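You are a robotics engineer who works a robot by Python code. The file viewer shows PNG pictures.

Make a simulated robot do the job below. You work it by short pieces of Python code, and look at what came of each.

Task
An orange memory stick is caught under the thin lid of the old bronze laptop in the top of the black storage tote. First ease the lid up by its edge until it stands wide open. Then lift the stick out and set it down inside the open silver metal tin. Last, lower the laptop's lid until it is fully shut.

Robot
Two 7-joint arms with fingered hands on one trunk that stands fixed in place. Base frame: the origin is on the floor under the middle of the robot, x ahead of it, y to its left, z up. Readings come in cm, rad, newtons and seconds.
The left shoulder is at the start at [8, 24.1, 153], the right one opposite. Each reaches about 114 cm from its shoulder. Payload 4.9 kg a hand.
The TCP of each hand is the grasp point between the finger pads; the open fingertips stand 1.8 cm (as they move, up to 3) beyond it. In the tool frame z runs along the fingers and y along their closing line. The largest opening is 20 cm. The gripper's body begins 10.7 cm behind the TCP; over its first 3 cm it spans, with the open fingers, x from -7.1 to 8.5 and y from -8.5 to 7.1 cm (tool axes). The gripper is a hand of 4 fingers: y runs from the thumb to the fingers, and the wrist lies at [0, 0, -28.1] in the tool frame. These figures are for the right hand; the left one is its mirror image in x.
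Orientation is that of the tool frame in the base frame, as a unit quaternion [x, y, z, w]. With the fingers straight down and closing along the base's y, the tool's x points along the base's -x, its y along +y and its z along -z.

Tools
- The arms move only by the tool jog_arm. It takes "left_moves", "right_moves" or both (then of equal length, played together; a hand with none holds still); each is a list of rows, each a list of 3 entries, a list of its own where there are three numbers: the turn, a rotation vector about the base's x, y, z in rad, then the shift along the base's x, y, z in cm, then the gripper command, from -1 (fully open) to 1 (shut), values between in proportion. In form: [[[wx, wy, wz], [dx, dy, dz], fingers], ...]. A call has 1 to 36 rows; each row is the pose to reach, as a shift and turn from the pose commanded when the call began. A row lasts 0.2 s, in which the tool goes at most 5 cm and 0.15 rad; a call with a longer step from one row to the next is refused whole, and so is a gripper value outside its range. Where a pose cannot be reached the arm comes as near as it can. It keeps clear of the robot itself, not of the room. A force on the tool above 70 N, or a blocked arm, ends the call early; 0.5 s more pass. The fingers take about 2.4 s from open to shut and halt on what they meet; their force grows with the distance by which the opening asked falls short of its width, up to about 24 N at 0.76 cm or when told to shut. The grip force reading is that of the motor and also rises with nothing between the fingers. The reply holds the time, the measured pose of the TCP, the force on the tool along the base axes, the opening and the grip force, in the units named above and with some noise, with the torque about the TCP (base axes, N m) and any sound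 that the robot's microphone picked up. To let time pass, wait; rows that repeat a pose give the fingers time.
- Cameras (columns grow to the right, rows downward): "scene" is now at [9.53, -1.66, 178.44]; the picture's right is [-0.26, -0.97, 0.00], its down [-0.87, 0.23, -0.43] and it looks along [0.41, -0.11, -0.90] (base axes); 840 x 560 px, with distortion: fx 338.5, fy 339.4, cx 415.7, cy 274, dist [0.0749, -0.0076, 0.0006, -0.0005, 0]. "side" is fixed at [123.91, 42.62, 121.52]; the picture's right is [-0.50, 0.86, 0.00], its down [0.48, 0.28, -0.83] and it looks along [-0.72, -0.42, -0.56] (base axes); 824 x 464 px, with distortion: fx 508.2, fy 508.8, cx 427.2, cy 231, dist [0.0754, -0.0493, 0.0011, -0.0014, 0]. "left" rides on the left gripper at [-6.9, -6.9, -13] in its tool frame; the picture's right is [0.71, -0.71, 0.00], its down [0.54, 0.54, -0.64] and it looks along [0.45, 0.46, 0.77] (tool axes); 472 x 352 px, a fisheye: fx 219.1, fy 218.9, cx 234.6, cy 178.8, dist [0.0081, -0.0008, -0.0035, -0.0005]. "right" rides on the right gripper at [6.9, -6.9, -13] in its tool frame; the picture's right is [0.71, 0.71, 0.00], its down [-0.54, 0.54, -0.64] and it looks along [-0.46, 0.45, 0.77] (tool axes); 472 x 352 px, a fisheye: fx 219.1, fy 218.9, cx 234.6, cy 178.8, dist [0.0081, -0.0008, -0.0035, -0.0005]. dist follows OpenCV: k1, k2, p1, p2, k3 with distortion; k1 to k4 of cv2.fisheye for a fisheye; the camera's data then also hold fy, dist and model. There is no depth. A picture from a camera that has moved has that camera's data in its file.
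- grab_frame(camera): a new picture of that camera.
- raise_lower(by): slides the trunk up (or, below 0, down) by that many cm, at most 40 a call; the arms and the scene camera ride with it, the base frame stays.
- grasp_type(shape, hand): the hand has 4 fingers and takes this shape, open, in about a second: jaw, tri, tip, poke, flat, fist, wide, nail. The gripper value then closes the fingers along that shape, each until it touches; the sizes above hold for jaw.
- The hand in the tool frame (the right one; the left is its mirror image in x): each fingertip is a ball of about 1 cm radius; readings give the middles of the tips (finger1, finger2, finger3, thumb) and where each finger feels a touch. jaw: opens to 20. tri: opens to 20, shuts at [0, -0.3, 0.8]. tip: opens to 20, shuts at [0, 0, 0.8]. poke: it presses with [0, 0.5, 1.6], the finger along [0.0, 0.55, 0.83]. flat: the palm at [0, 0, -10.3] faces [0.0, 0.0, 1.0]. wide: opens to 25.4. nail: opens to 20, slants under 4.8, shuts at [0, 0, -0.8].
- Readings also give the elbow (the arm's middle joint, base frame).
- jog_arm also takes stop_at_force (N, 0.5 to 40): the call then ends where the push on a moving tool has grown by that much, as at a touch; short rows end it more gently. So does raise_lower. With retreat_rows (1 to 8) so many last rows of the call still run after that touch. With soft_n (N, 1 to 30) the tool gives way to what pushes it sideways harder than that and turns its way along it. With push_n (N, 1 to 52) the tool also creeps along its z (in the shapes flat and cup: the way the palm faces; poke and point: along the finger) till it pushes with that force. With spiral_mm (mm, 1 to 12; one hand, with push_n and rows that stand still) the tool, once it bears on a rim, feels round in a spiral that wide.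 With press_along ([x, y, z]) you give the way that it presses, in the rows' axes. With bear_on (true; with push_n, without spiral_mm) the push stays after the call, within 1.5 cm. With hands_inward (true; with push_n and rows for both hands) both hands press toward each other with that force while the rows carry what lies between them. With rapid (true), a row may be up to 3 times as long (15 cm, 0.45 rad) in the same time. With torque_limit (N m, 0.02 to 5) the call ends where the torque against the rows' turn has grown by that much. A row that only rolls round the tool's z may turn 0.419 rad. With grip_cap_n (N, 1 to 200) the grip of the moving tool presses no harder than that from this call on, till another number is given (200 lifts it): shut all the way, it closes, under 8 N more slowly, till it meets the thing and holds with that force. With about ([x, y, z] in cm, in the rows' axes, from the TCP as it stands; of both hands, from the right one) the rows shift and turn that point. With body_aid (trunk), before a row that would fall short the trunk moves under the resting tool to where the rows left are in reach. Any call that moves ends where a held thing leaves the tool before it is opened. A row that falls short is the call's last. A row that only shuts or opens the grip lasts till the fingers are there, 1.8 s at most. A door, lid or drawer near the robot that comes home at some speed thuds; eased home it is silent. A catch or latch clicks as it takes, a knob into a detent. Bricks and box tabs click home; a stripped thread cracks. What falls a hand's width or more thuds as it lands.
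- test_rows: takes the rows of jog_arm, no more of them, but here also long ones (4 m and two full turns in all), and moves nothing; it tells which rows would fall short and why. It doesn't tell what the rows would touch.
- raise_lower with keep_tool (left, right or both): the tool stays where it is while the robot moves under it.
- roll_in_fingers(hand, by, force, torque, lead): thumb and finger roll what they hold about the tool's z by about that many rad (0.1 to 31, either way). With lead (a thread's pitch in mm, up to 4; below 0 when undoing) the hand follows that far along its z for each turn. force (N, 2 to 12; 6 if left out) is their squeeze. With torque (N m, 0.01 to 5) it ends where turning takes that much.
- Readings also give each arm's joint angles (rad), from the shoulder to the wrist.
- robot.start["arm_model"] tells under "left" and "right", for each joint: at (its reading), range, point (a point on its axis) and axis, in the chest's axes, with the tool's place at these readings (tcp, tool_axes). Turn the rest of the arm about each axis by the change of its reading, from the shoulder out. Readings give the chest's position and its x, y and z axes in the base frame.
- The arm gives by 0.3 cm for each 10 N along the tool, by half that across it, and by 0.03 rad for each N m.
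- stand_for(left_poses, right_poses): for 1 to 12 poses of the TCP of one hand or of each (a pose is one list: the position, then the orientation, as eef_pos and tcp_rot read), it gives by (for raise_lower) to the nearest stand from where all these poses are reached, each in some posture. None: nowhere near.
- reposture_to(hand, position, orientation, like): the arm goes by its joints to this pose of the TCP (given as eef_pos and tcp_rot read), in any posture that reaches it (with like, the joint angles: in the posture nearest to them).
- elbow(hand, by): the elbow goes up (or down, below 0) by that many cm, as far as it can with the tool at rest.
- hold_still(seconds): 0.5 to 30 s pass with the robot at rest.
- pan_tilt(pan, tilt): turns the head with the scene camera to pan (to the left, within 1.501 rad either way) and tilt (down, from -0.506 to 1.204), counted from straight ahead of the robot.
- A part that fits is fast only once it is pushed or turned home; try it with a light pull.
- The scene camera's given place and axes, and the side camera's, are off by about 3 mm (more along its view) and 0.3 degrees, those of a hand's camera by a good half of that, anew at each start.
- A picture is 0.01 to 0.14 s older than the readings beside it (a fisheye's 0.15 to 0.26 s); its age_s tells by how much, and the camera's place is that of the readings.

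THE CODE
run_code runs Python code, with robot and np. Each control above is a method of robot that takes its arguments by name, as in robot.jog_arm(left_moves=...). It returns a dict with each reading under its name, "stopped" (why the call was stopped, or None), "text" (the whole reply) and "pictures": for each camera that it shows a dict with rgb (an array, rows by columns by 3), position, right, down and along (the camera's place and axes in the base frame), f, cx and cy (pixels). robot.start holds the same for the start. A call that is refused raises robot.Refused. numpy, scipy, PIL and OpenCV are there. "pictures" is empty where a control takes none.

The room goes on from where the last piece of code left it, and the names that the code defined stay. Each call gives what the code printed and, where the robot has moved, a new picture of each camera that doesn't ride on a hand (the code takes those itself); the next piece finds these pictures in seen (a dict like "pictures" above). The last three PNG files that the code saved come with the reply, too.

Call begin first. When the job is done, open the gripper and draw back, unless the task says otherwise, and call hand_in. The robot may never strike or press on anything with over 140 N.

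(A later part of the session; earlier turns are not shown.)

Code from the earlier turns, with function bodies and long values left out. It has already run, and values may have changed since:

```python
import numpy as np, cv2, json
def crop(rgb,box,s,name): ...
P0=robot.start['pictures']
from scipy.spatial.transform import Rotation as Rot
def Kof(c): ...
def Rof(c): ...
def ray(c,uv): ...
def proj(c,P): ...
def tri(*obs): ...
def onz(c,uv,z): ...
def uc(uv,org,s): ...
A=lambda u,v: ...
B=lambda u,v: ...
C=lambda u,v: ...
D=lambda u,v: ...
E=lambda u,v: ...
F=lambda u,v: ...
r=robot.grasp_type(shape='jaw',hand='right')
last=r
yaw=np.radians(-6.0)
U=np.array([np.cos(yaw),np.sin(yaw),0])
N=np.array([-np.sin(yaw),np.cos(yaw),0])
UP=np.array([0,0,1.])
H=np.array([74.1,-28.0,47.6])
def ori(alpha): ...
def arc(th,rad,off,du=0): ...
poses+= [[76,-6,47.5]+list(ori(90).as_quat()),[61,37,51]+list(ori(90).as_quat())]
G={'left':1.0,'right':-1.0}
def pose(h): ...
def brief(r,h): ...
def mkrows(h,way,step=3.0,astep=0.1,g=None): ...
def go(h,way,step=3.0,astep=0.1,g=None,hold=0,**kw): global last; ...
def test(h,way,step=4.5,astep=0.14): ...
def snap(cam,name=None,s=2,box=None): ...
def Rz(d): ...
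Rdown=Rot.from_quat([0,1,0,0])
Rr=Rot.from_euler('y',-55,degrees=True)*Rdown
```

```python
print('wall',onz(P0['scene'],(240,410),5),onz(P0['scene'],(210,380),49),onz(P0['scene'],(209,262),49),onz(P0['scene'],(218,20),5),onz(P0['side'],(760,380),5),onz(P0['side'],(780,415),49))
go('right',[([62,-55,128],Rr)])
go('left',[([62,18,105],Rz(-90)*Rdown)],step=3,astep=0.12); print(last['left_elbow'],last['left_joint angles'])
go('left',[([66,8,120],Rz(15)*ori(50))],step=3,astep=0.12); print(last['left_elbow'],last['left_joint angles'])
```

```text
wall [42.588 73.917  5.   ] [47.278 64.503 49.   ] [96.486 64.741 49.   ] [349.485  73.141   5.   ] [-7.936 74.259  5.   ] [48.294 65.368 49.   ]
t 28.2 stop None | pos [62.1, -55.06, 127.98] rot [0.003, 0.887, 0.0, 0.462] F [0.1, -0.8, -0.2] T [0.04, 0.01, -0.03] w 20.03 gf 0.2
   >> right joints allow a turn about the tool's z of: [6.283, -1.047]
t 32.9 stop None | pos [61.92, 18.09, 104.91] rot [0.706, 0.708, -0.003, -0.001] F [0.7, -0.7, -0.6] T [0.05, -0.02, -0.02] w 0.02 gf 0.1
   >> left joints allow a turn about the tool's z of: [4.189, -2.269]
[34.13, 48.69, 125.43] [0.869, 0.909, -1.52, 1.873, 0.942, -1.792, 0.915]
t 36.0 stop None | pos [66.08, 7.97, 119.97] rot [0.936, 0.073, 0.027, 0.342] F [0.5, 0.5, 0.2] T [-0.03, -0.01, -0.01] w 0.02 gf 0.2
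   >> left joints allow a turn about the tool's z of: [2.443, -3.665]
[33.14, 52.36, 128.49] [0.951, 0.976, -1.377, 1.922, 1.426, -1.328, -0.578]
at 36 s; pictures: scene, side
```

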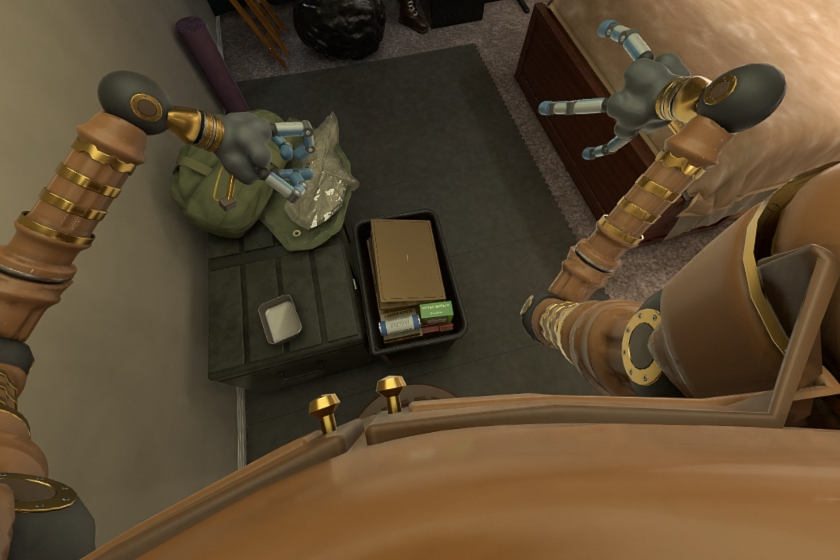

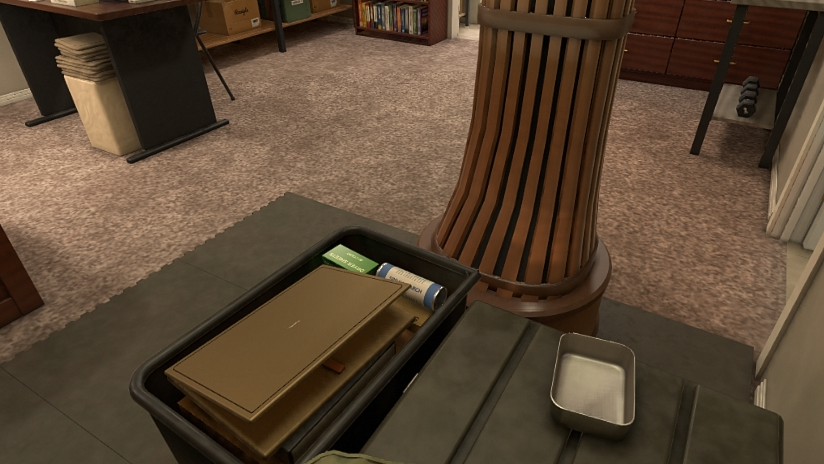

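```python
r=robot.raise_lower(by=-30); last=r; brief(r,'left')
r=robot.raise_lower(by=-18,stop_at_force=10); last=r; brief(r,'left'); print(r['left_elbow'],r['right_elbow'],r['right_eef_pos'],r['trunk travel left (down, up)'])
r=robot.pan_tilt(pan=-0.1,tilt=0.85); last=r
L1=snap('left','a.png')
```

```text
t 40.1 stop None | pos [65.98, 8.13, 90.2] rot [0.936, 0.074, 0.027, 0.342] F [-1.2, 0.2, -0.2] T [0.01, -0.01, 0.0] w 0.02 gf 0.2
t 51.9 stop None | pos [66.09, 8.22, 71.95] rot [0.936, 0.074, 0.027, 0.342] F [-0.1, -0.3, -1.0] T [-0.02, -0.02, 0.0] w 0.02 gf 0.1
[33.26, 52.37, 81.0] [23.08, -32.92, 64.12] [61.81, -54.9, 80.06] [-6.8, 77.2]
at 53 s; pictures: scene, side, a.png
```

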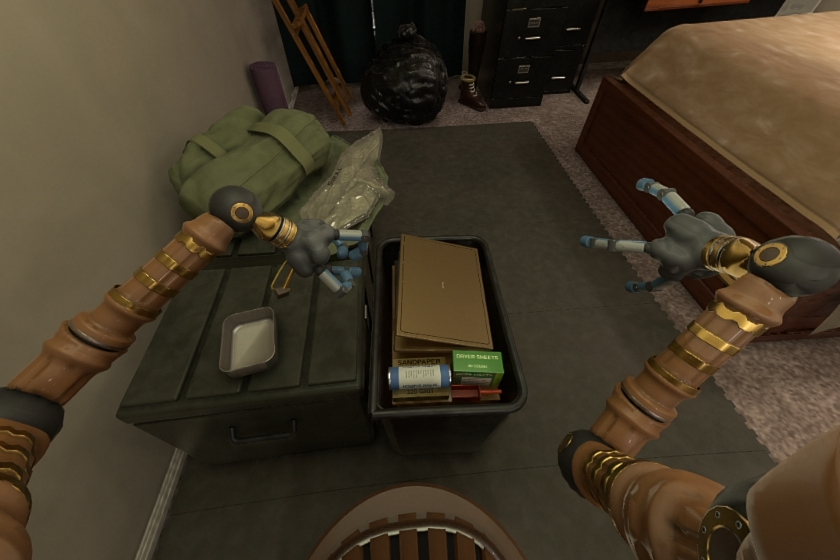

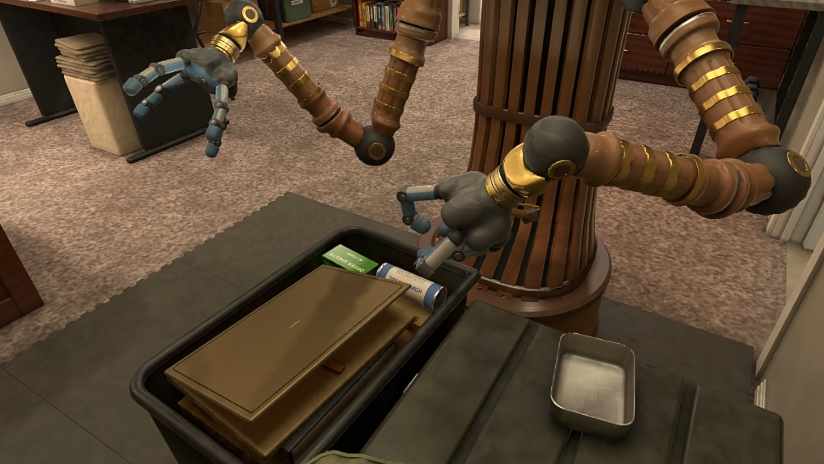

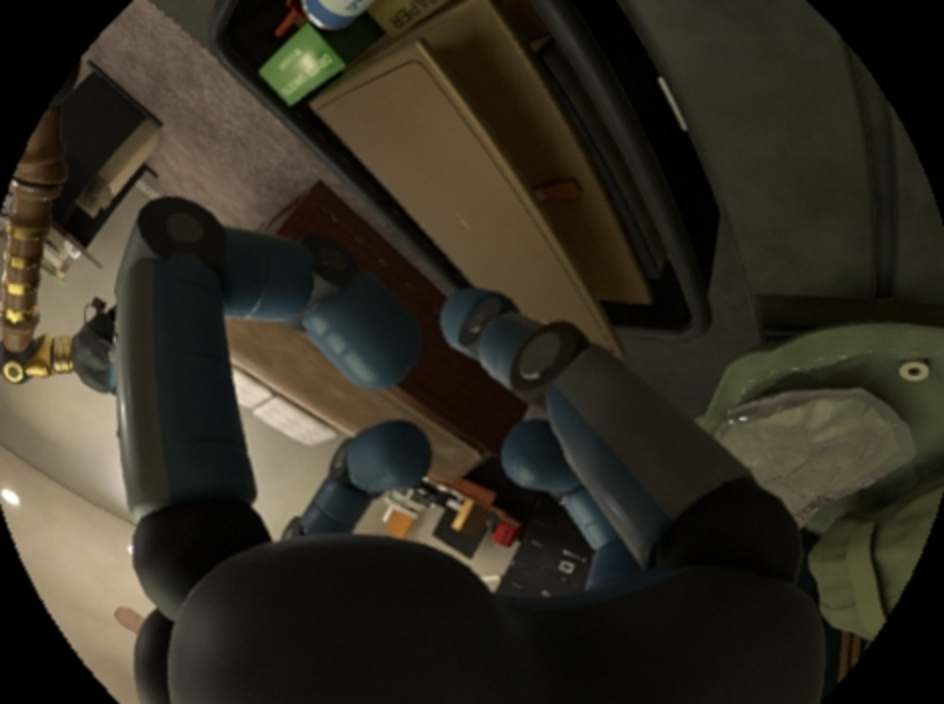

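```python
S1=seen['scene']; SD1=seen['side']
crop(S1['rgb'],(360,220,540,420),5,'b.png')
RL=Rz(12)*ori(50)
go('left',[([72,4,59],RL)],step=1.5,stop_at_force=5)
L2=snap('left','a.png',3)
s=snap('side','c.png',3.5,(160,200,540,464))
```

```text
t 59.4 stop None | pos [71.96, 3.71, 58.93] rot [0.938, 0.046, 0.016, 0.344] F [0.7, 0.3, -0.5] T [-0.01, 0.02, -0.04] w 0.02 gf 0.0
   >> left joints allow a turn about the tool's z of: [2.094, -3.84]
at 59 s; pictures: scene, side, b.png, a.png, c.png
```

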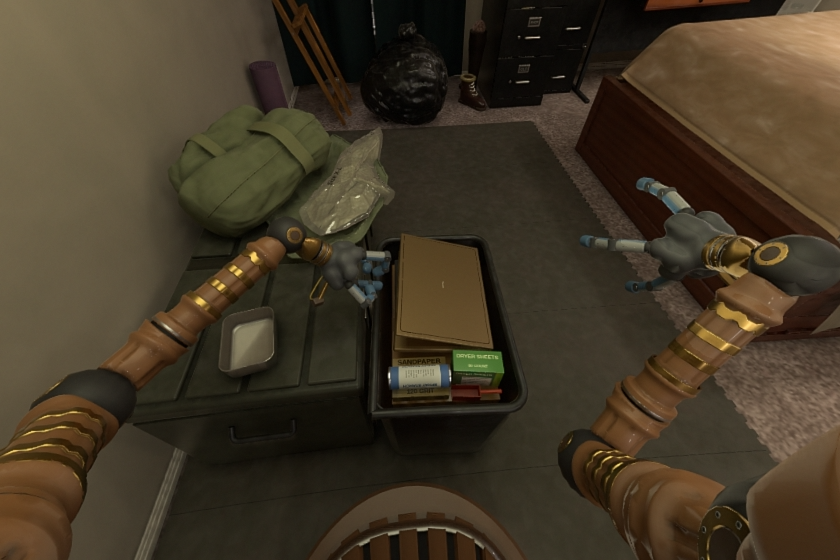

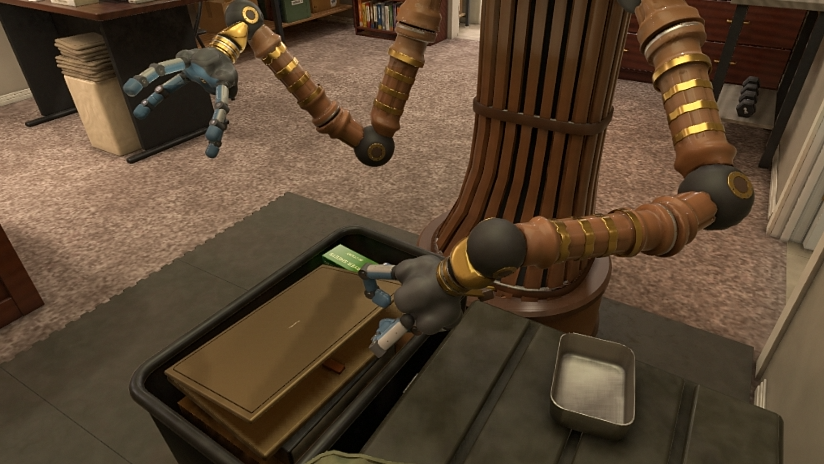

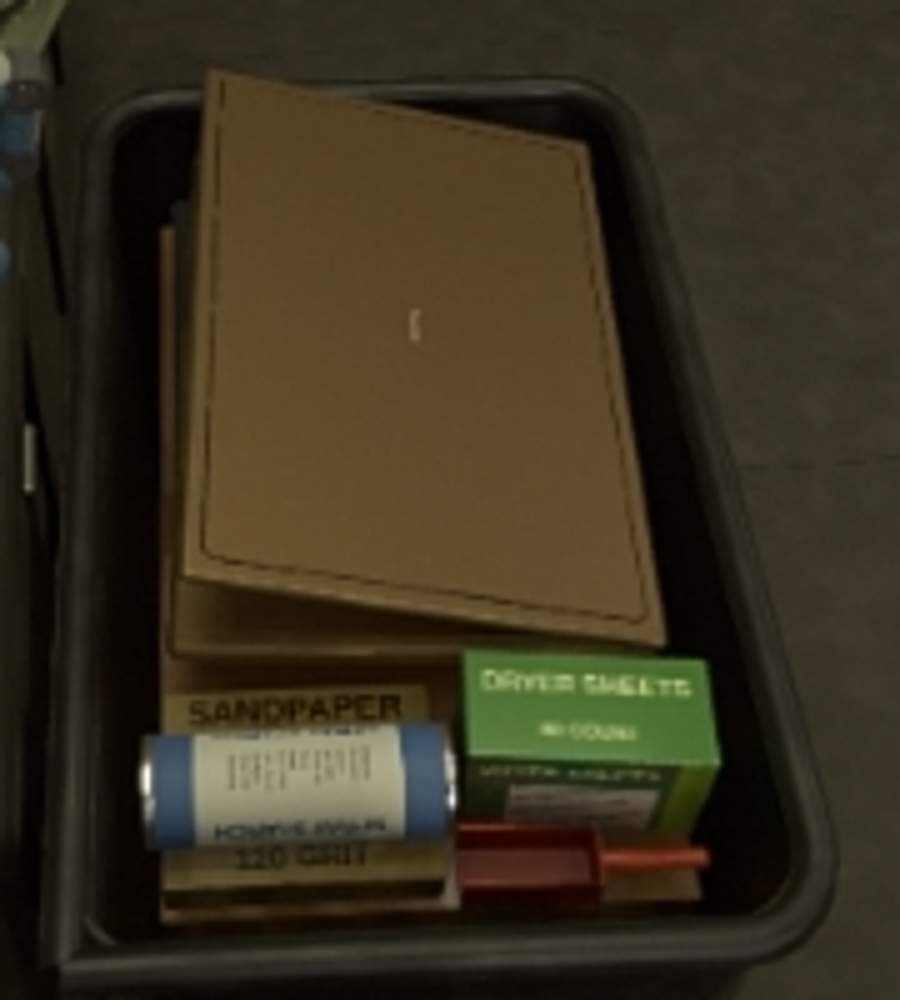

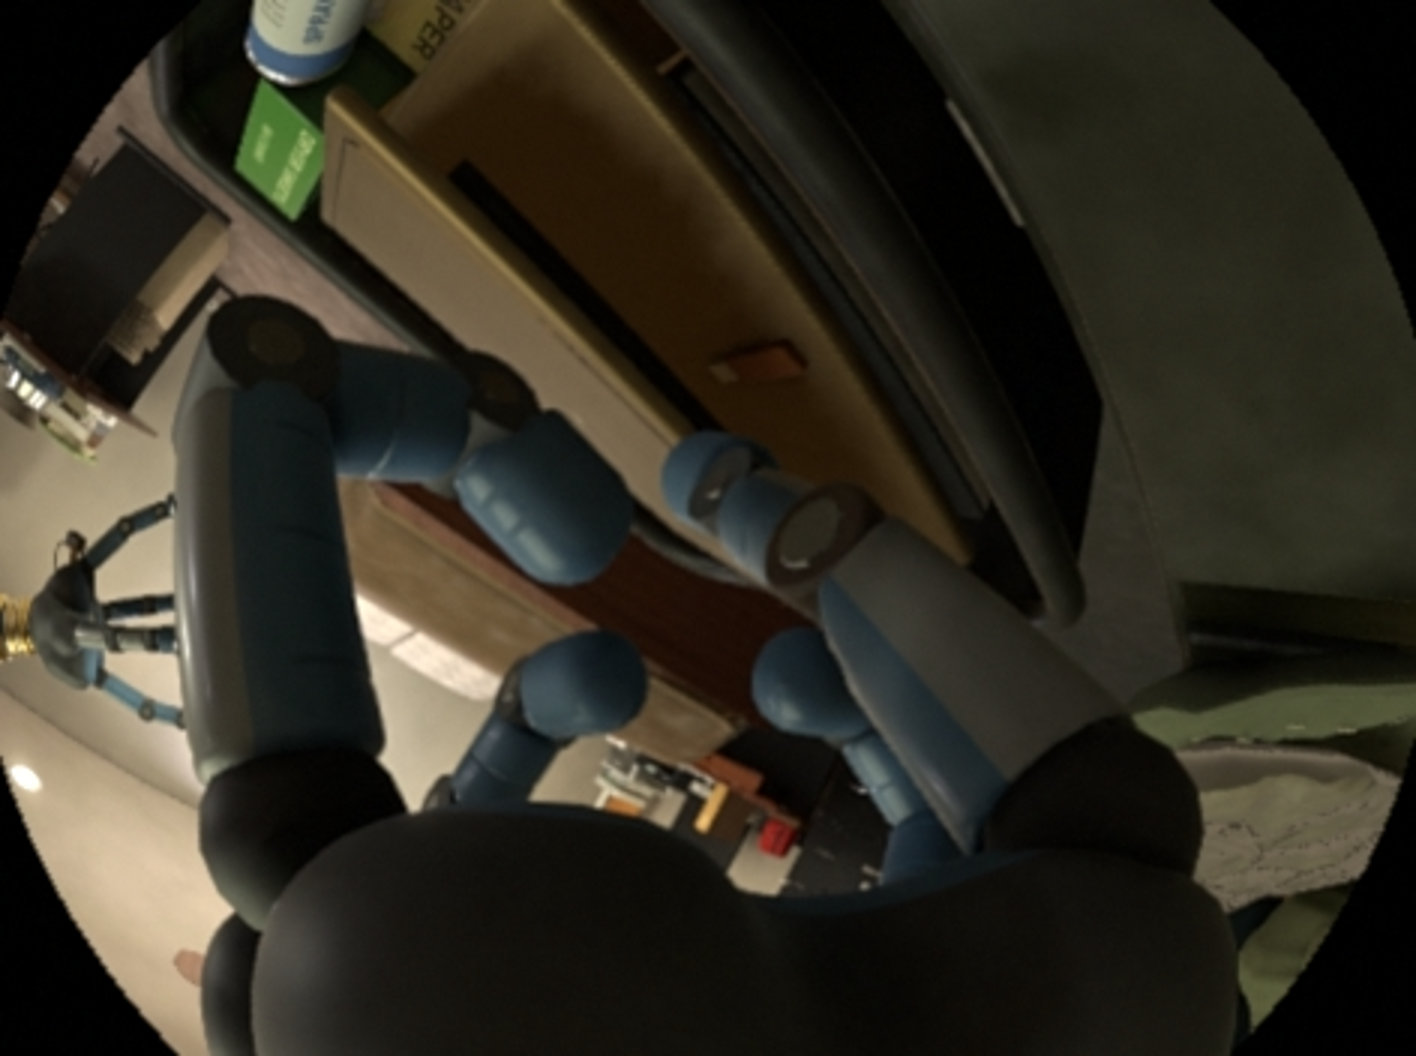

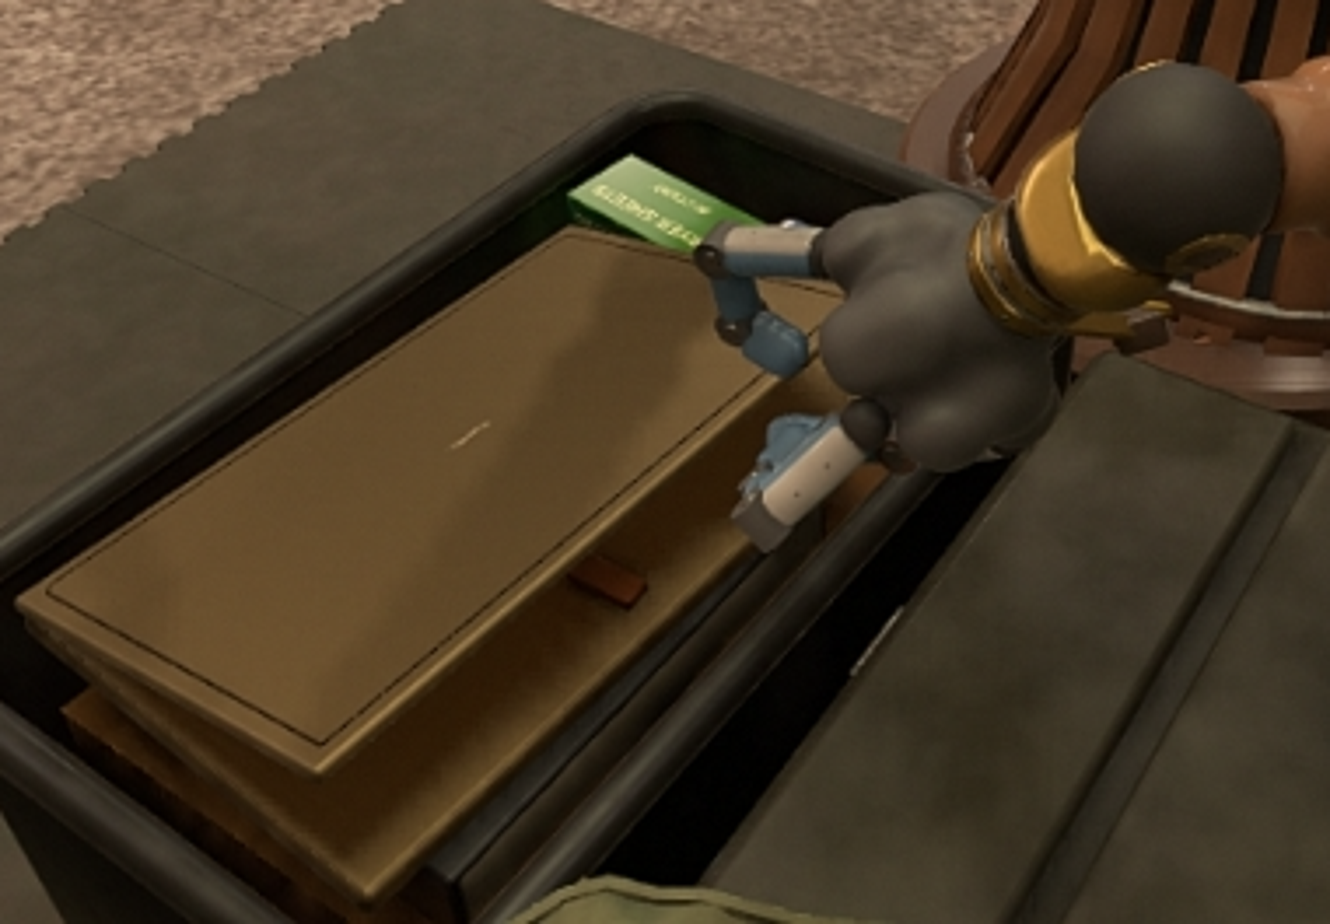

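```python
s1=lambda u,v:(S1,uc((u,v),(360,220),5))
l1=lambda u,v:(L1,uc((u,v),(0,0),2))
l2=lambda u,v:(L2,uc((u,v),(0,0),3))
print('far free',*tri(A(455,197),B(460,697),F(445,401),s1(208,70),l1(626,357)))
print('near free',*tri(A(502,610),B(1018,225),F(643,283),s1(184,570),l1(418,42),l2(330,97)))
print('near free, hand cams',*tri(F(643,283),l1(418,42),l2(330,97)))
print('near hinge',*tri(A(830,595),B(710,157),F(536,128),s1(667,640),l1(310,105),l2(323,218)))
print('far hinge',*tri(A(750,202),B(157,530),F(341,283),s1(587,143)))
print('base far free',*tri(B(507,828),l1(650,302),l2(972,560)))
print('base near free',*tri(A(502,647),B(1033,340),s1(170,650)))
print('stick end near',*tri(B(787,512),l1(573,180),l2(783,343)))
print('stick end far',*tri(B(770,533),l1(580,194),l2(802,370)))
for z in [47,47.5]: print(z,onz(*l2(712,368),z),onz(*l2(728,382),z),onz(*l2(783,343),z),onz(*l2(802,370),z))
# rim
for z in [48,49,50,51]:
    print(z,onz(*B(900,565),z),onz(*s1(80,500),z),onz(*l2(870,230),z),onz(*l1(625,130),z))
print(last['left_fingertips'])
```

```text
far free [95.921 -4.465 55.373] [0.42, 0.5, 0.34, 0.32, 0.34]
near free [57.701 -0.367 55.361] [0.33, 0.46, 0.43, 0.3, 0.12, 0.18]
near free, hand cams [57.574 -0.662 55.07 ] [0.02, 0.06, 0.07]
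near hinge [ 54.956 -26.489  48.41 ] [0.2, 0.54, 0.34, 0.3, 0.02, 0.22]
far hinge [ 93.279 -30.534  48.72 ] [0.36, 0.62, 0.21, 0.2]
base far free [95.595 -3.543 46.954] [0.19, 0.29, 0.19]
base near free [57.905  0.721 47.338] [0.36, 0.39, 0.03]
stick end near [75.862 -3.111 48.048] [0.09, 0.16, 0.15]
stick end far [77.425 -3.087 48.211] [0.24, 0.25, 0.19]
47 [ 76.965 -10.062  47.   ] [78.121 -9.91  47.   ] [76.47  -4.357 47.   ] [78.256 -4.61  47.   ]
47.5 [76.578 -9.29  47.5  ] [77.701 -9.142 47.5  ] [76.098 -3.75  47.5  ] [77.832 -3.995 47.5  ]
48 [75.745  4.116 48.   ] [67.849  5.424 48.   ] [71.962  4.157 48.   ] [72.352  4.291 48.   ]
49 [76.4    4.639 49.   ] [67.18  5.35 49.  ] [71.449  4.923 49.   ] [71.833  4.845 49.   ]
50 [77.055  5.163 50.   ] [66.511  5.277 50.   ] [70.936  5.69  50.   ] [71.314  5.399 50.   ]
51 [77.71   5.687 51.   ] [65.842  5.203 51.   ] [70.423  6.456 51.   ] [70.795  5.952 51.   ]
[[-3.45, -0.01, -3.78], [0.05, 3.47, -3.88], [3.38, -0.04, -3.78], [-0.02, 0.03, 0.85]]
at 59 s; pictures: none, as the robot has not moved
```

```python
H=np.array([74.1,-28.3,47.5]); DU=-3
def tcp(tip,R): return np.array(tip)-0.85*R.apply([0,0,1])
def Rarc(t): return Rz(12+max(0,t-30)*0.2)*ori(50-max(0,t-30)*0.1)
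pin=arc(14.5,25.4,-1.9,DU); pout=pin+N*4.0+UP*0.6
print(pin,pout)
test('left',[(tcp(pout,RL),RL),(tcp(pin,RL),RL)]+[(tcp(arc(t,25.4,-1,DU),Rarc(t)),Rarc(t)) for t in range(20,126,10)])
r=go('left',[(tcp(pout,RL),RL)],step=1,stop_at_force=3)
if not r['stopped']:
    r=go('left',[(tcp(pin,RL),RL)],step=0.6,stop_at_force=3)
L3=snap('left','a.png',2.5)
s=snap('scene','b.png',5,(320,220,520,420))
```

```text
[73.737 -3.057 52.02 ] [74.155  0.921 52.62 ]
every row is in reach
left fingertips at the last pose, as now bent (base frame): [[65.3, -37.9, 73.2], [69.3, -38.5, 75.8], [71.5, -35.1, 73.2], [69.9, -39.6, 70.2]]
t 63.2 stop None | pos [74.08, 1.69, 53.31] rot [0.939, 0.05, 0.018, 0.34] F [0.2, -0.3, 0.4] T [-0.05, -0.02, 0.0] w 0.02 gf 0.1
   >> left joints allow a turn about the tool's z of: [2.094, -4.014]
t 65.4 stop stopped in row 8 (left hand): the force on the tool changed by as much as was asked; the commanded pose now lies on the row's line, as far along as the tool got | pos [73.81, -1.61, 52.89] rot [0.939, 0.047, 0.019, 0.34] F [1.2, 1.5, 0.0] T [-0.02, 0.03, -0.06] w 0.02 gf 0.1
   >> left_touch: [[-6.25, 0.53, -2.13], -, -, -]
   >> left joints allow a turn about the tool's z of: [2.094, -4.014]
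   >> stopped in row 8 (left hand): the force on the tool changed by as much as was asked; the commanded pose now lies on the row's line, as far along as the tool got
at 65 s; pictures: scene, side, a.png, b.png
```

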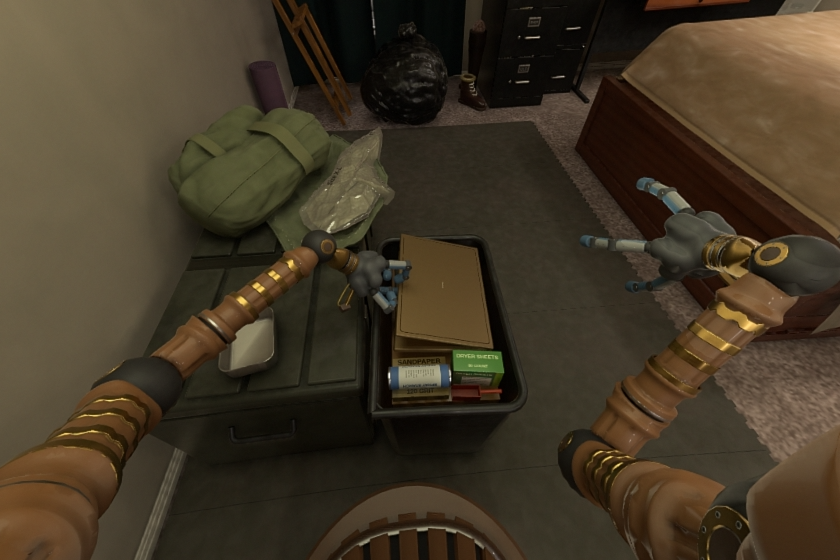

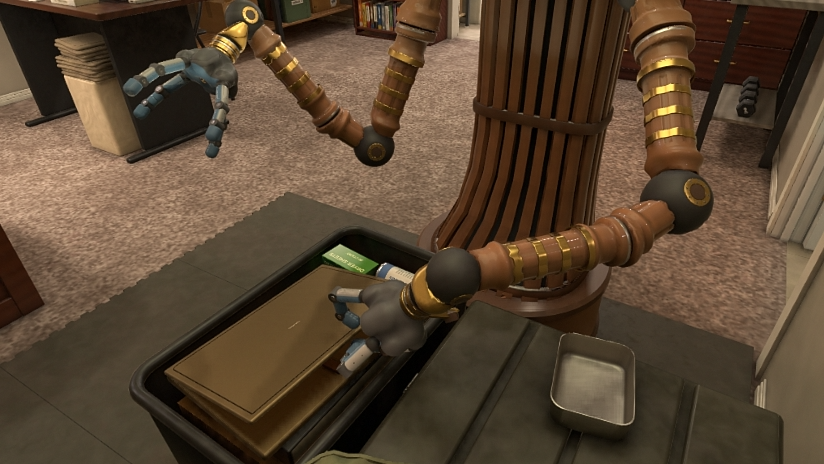

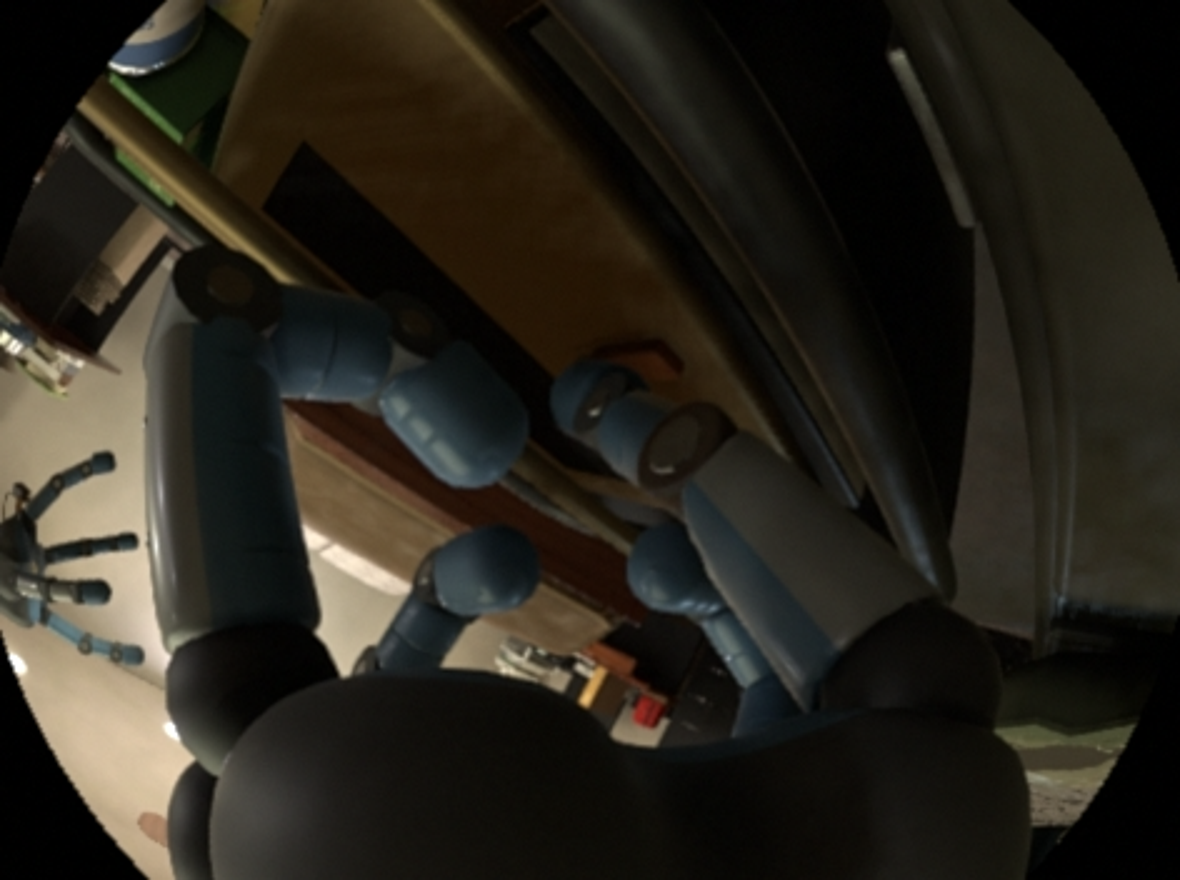

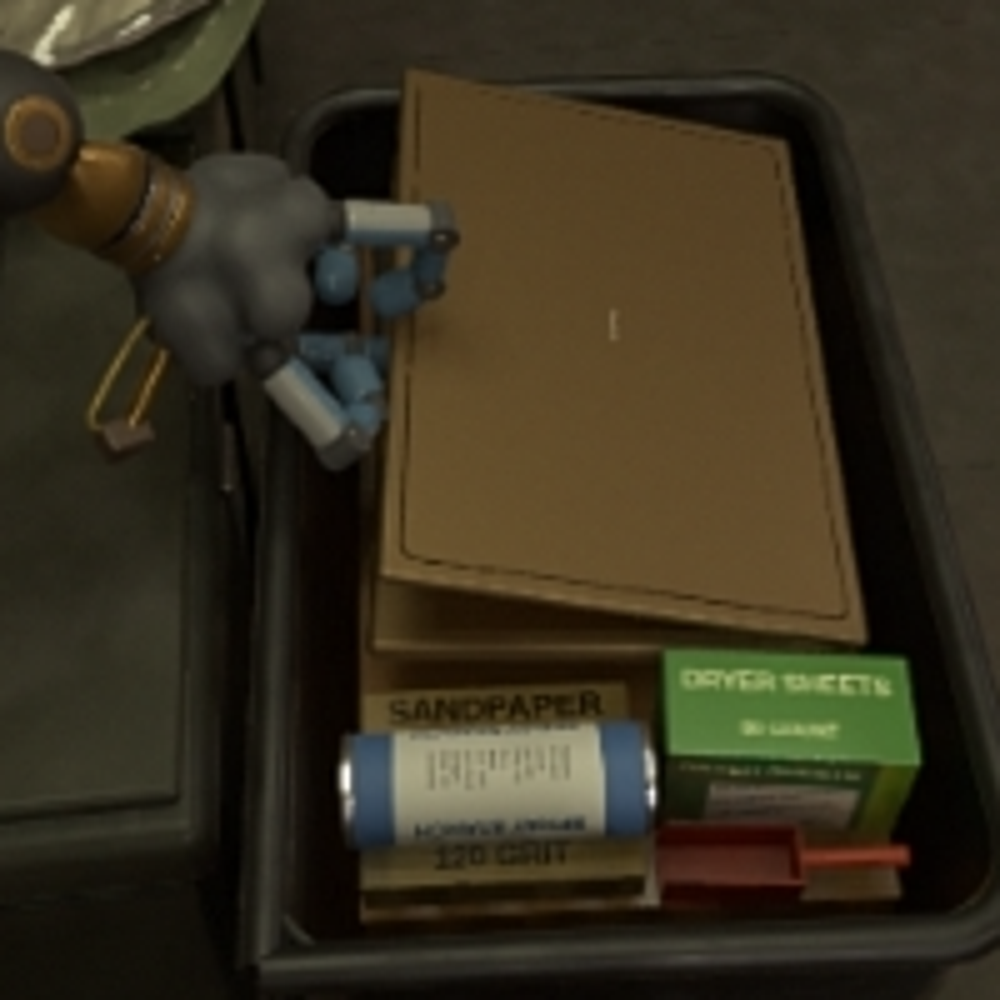

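```python
p,R=pose('left'); T=p+R.apply([-6.25,0.53,-2.13]); print('touch',T,'rel u,n,z',(T-H)@U,(T-H)@N,T[2]-H[2], 'rad',np.hypot((T-H)@N,T[2]-H[2]),'ang',np.degrees(np.arctan2(T[2]-H[2],(T-H)@N)))
def rel(P): d=np.array(P)-H; return np.array([d@U,d@N,d[2],np.hypot(d@N,d[2]),np.degrees(np.arctan2(d[2],d@N))])
print('tip',rel(p+R.apply([0,0,0.85])))
for P in [[95.921,-4.465,55.373],[57.701,-0.367,55.361],[54.956,-26.489,48.41],[93.279,-30.534,48.72],[95.595,-3.543,46.954],[57.905,0.721,47.338]]: print(rel(P))
RL=Rz(0)*ori(47)
tipb=p+R.apply([0,0,0.85])+N*1.5+UP*0.3
r=go('left',[(p+N*1.5+UP*0.3,R),(tcp(tipb,RL),RL)],step=0.7,astep=0.04,stop_at_force=4)
L3=snap('left','a.png',2.5)
```

```text
touch [67.488 -1.291 54.842] rel u,n,z -9.39899401664884 26.169698927389597 7.34208642742059 rad 27.18012831202108 ang 15.671824024638775
tip [-2.965 25.981  4.737 26.41  10.333]
[19.21  25.985  7.873 27.152 16.856]
[-19.229  26.066   7.861  27.225  16.782]
[-19.228  -0.2     0.91    0.932 102.396]
[ 19.307  -0.217   1.22    1.239 100.086]
[18.789 26.868 -0.546 26.874 -1.164]
[-19.14   27.169  -0.162  27.17   -0.342]
t 67.6 stop None | pos [74.13, -0.05, 53.32] rot [0.929, -0.047, -0.018, 0.367] F [0.0, 0.2, -0.7] T [0.0, -0.02, 0.0] w 0.02 gf 0.0
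   >> left joints allow a turn about the tool's z of: [1.745, -4.189]
at 68 s; pictures: scene, side, a.png
```

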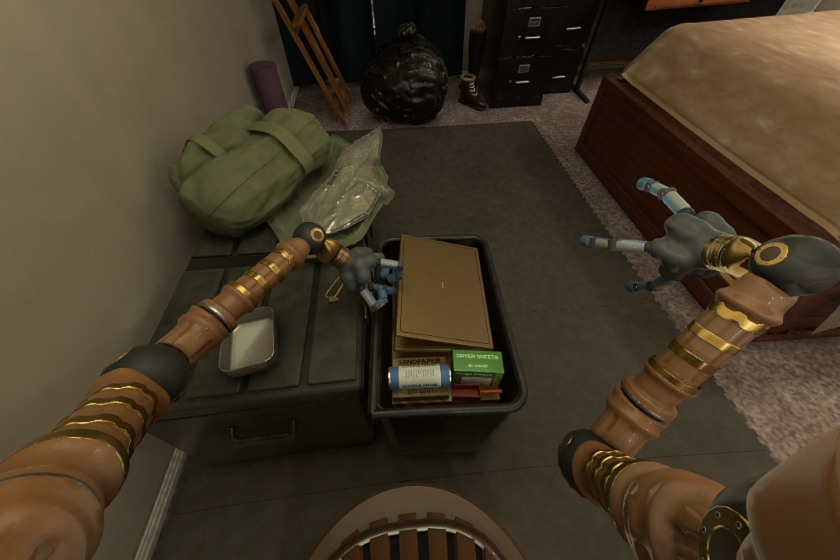

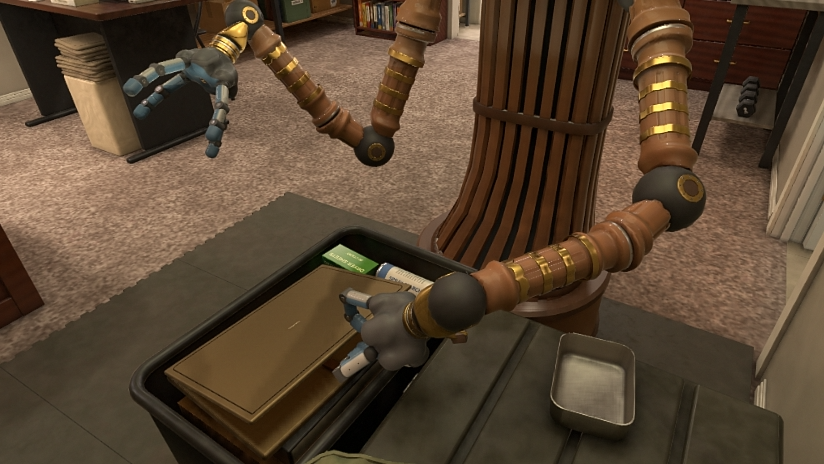

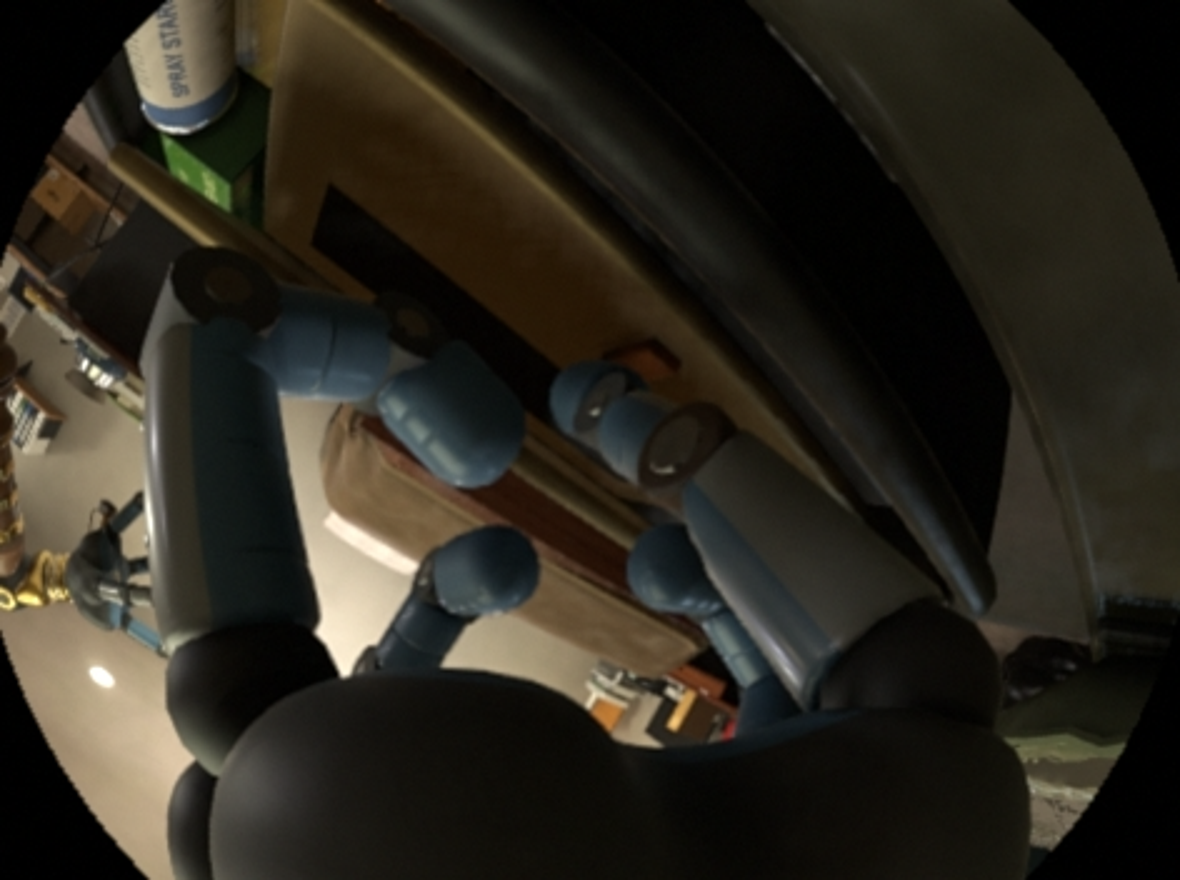

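```python
r=go('left',[(tcp(arc(14.7,25.7,-1.45,DU),RL),RL)],step=0.5,stop_at_force=3)
if not r['stopped']:
    r=go('left',[(tcp(arc(t,25.6,-1.0,DU),RL),RL) for t in [15,17,19,21,23]],step=0.5,stop_at_force=12,hold=3)
p,R=pose('left'); print(rel(p+R.apply([0,0,0.85])),last['left_fingertips'])
L3=snap('left','a.png',2.5)
s=snap('scene','b.png',5,(320,220,520,420))
s=snap('side','c.png',3.5,(120,220,500,464))
```

```text
t 69.0 stop None | pos [73.74, -2.36, 53.13] rot [0.929, -0.046, -0.017, 0.366] F [0.3, 0.5, 0.2] T [0.0, 0.01, 0.04] w 0.02 gf 0.0
   >> left joints allow a turn about the tool's z of: [1.745, -4.189]
t 72.1 stop None | pos [73.66, -3.59, 57.15] rot [0.929, -0.049, -0.02, 0.366] F [0.6, -0.1, -6.7] T [0.02, -0.02, -0.03] w 0.02 gf 0.0
   >> left_touch: [-, -, -, [0.04, 0.85, 0.34]]
   >> left joints allow a turn about the tool's z of: [1.745, -4.014]
[-3.022 23.949  9.028 25.594 20.656] [[-3.37, -0.08, -3.86], [0.05, 3.47, -3.88], [3.38, -0.04, -3.78], [-0.06, 0.08, 0.72]]
at 72 s; pictures: scene, side, a.png, b.png, c.png
```

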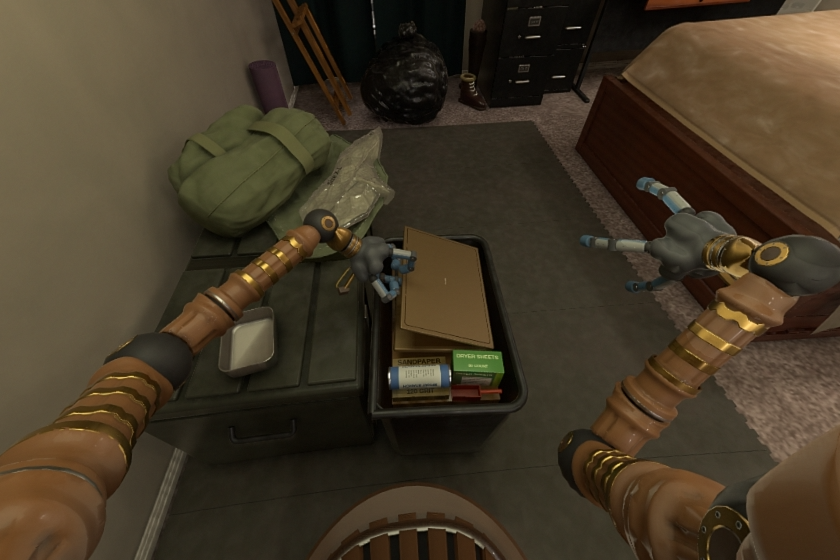

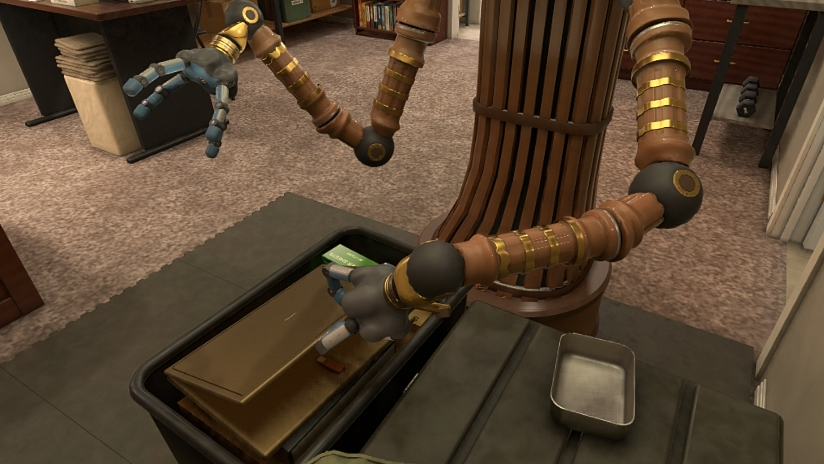

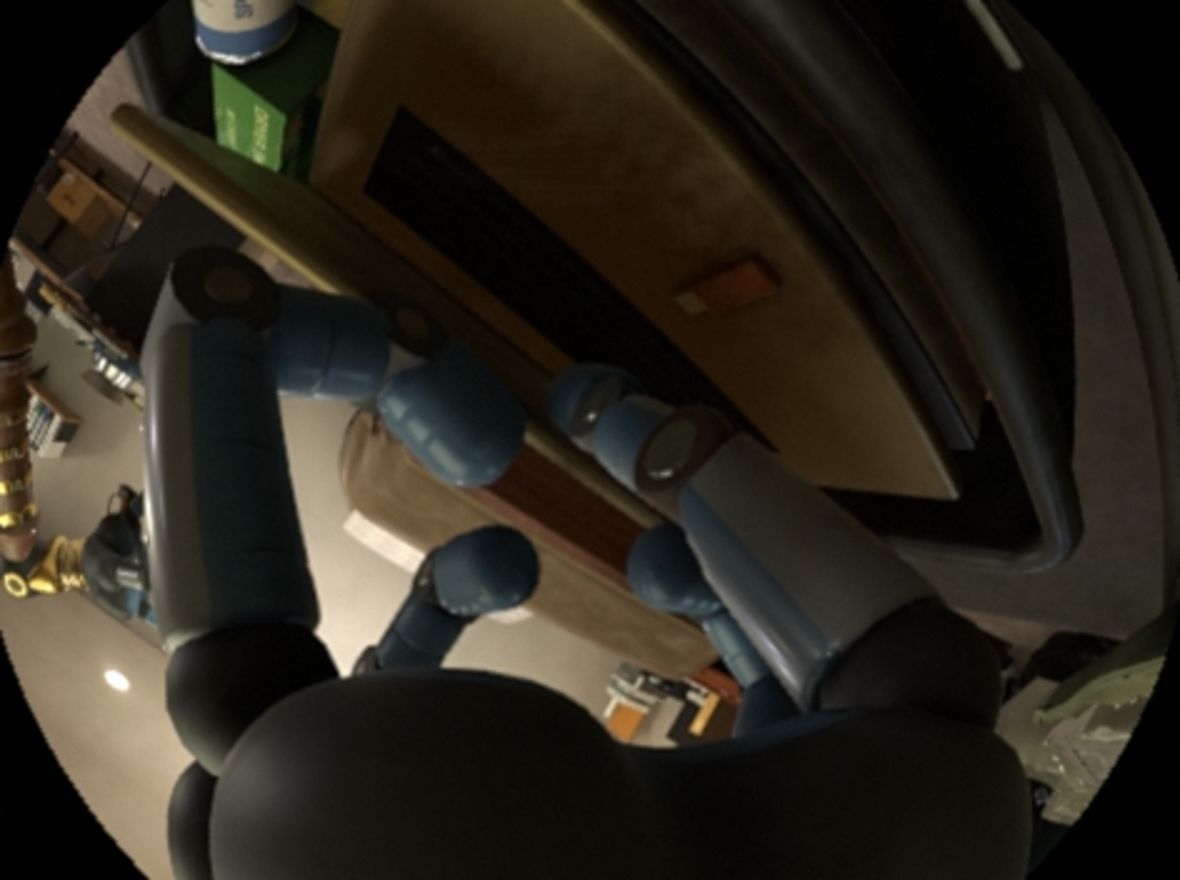

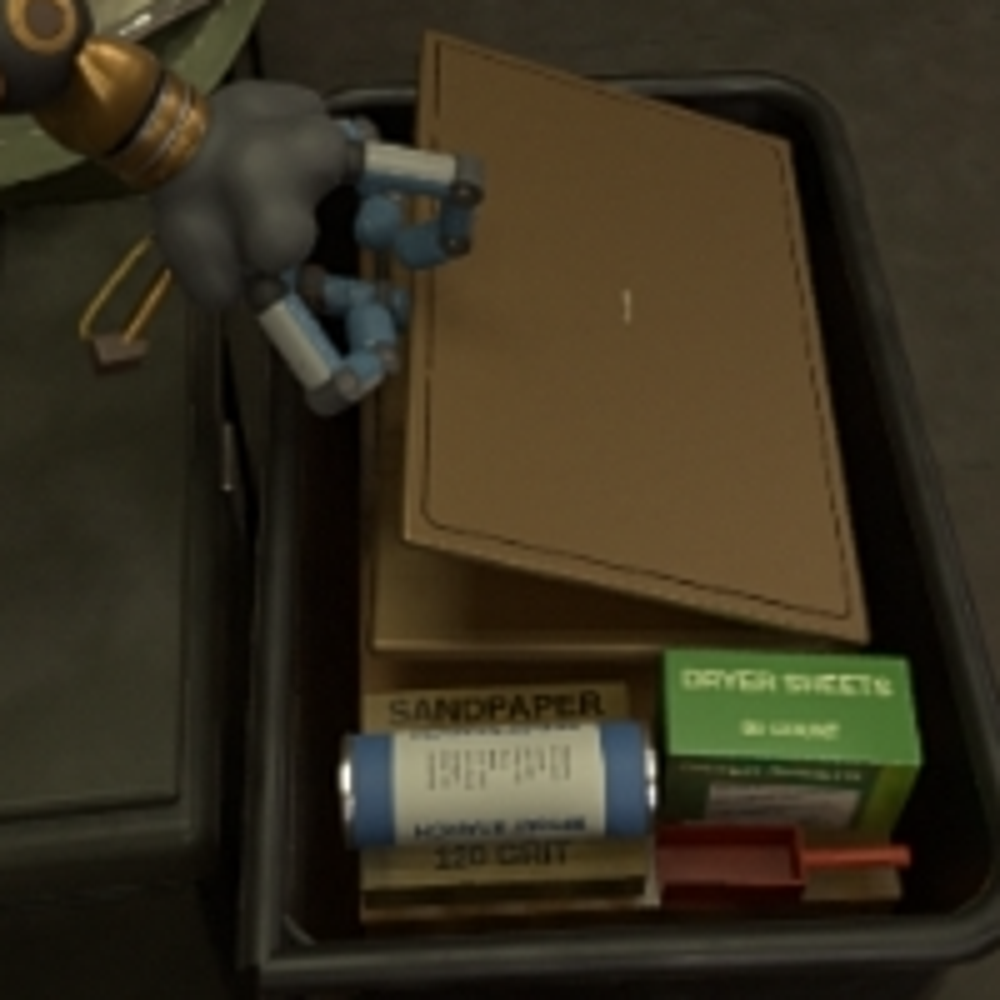

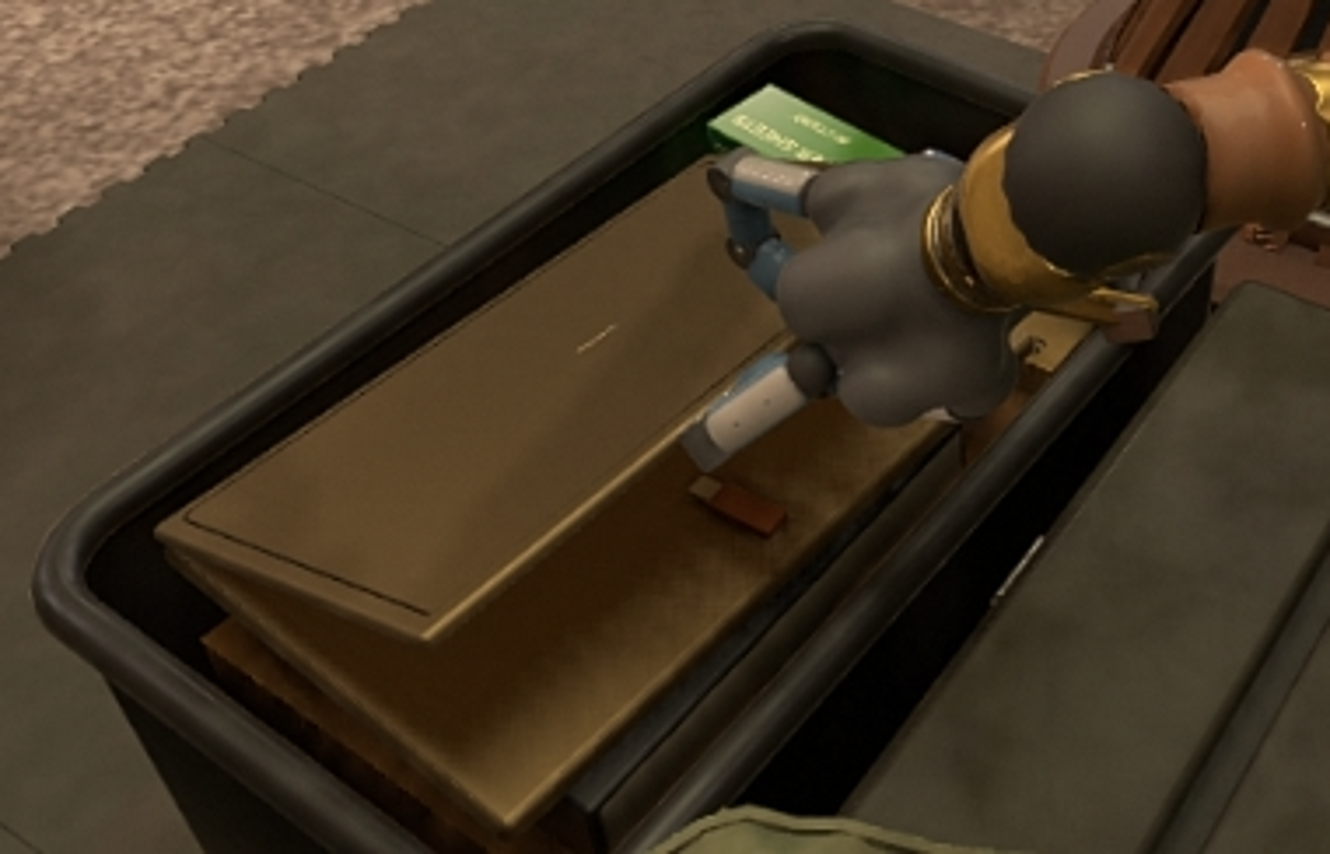

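```python
def Rarc(t): return Rz(max(0,t-45)*0.3)*ori(47-max(0,t-30)*0.1)
r=go('left',[(tcp(arc(t,25.5,-1.0,DU),Rarc(t)),Rarc(t)) for t in range(25,43,3)],step=0.8,stop_at_force=10,hold=3)
if not r['stopped']:
    r=go('left',[(tcp(arc(t,25.5,-1.0,DU),Rarc(t)),Rarc(t)) for t in range(42,61,3)],step=0.8,stop_at_force=10,hold=3)
p,R=pose('left'); print(rel(p+R.apply([0,0,0.85])),last['left_fingertips'])
L3=snap('left','a.png',2.5)
s=snap('scene','b.png',4,(320,170,540,420))
s=snap('side','c.png',3,(120,170,500,464))
```

```text
t 75.9 stop None | pos [73.31, -7.24, 63.78] rot [0.926, -0.049, -0.022, 0.375] F [-0.6, 1.9, -5.6] T [0.06, 0.02, 0.01] w 0.02 gf 0.1
   >> left_touch: [-, -, -, [-0.03, 0.73, 0.81]]
   >> left joints allow a turn about the tool's z of: [1.92, -4.014]
t 80.4 stop None | pos [72.61, -13.83, 69.72] rot [0.921, -0.011, -0.005, 0.389] F [-0.1, 3.1, -4.0] T [0.08, -0.02, 0.0] w 0.02 gf 0.1
   >> left_touch: [-, -, -, [-0.1, 0.67, 1.0]]
   >> left joints allow a turn about the tool's z of: [2.269, -3.665]
[-2.946 13.628 21.627 25.563 57.785] [[-3.37, -0.08, -3.86], [0.05, 3.47, -3.88], [3.38, -0.04, -3.78], [0.0, -0.04, 0.84]]
at 80 s; pictures: scene, side, a.png, b.png, c.png
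```

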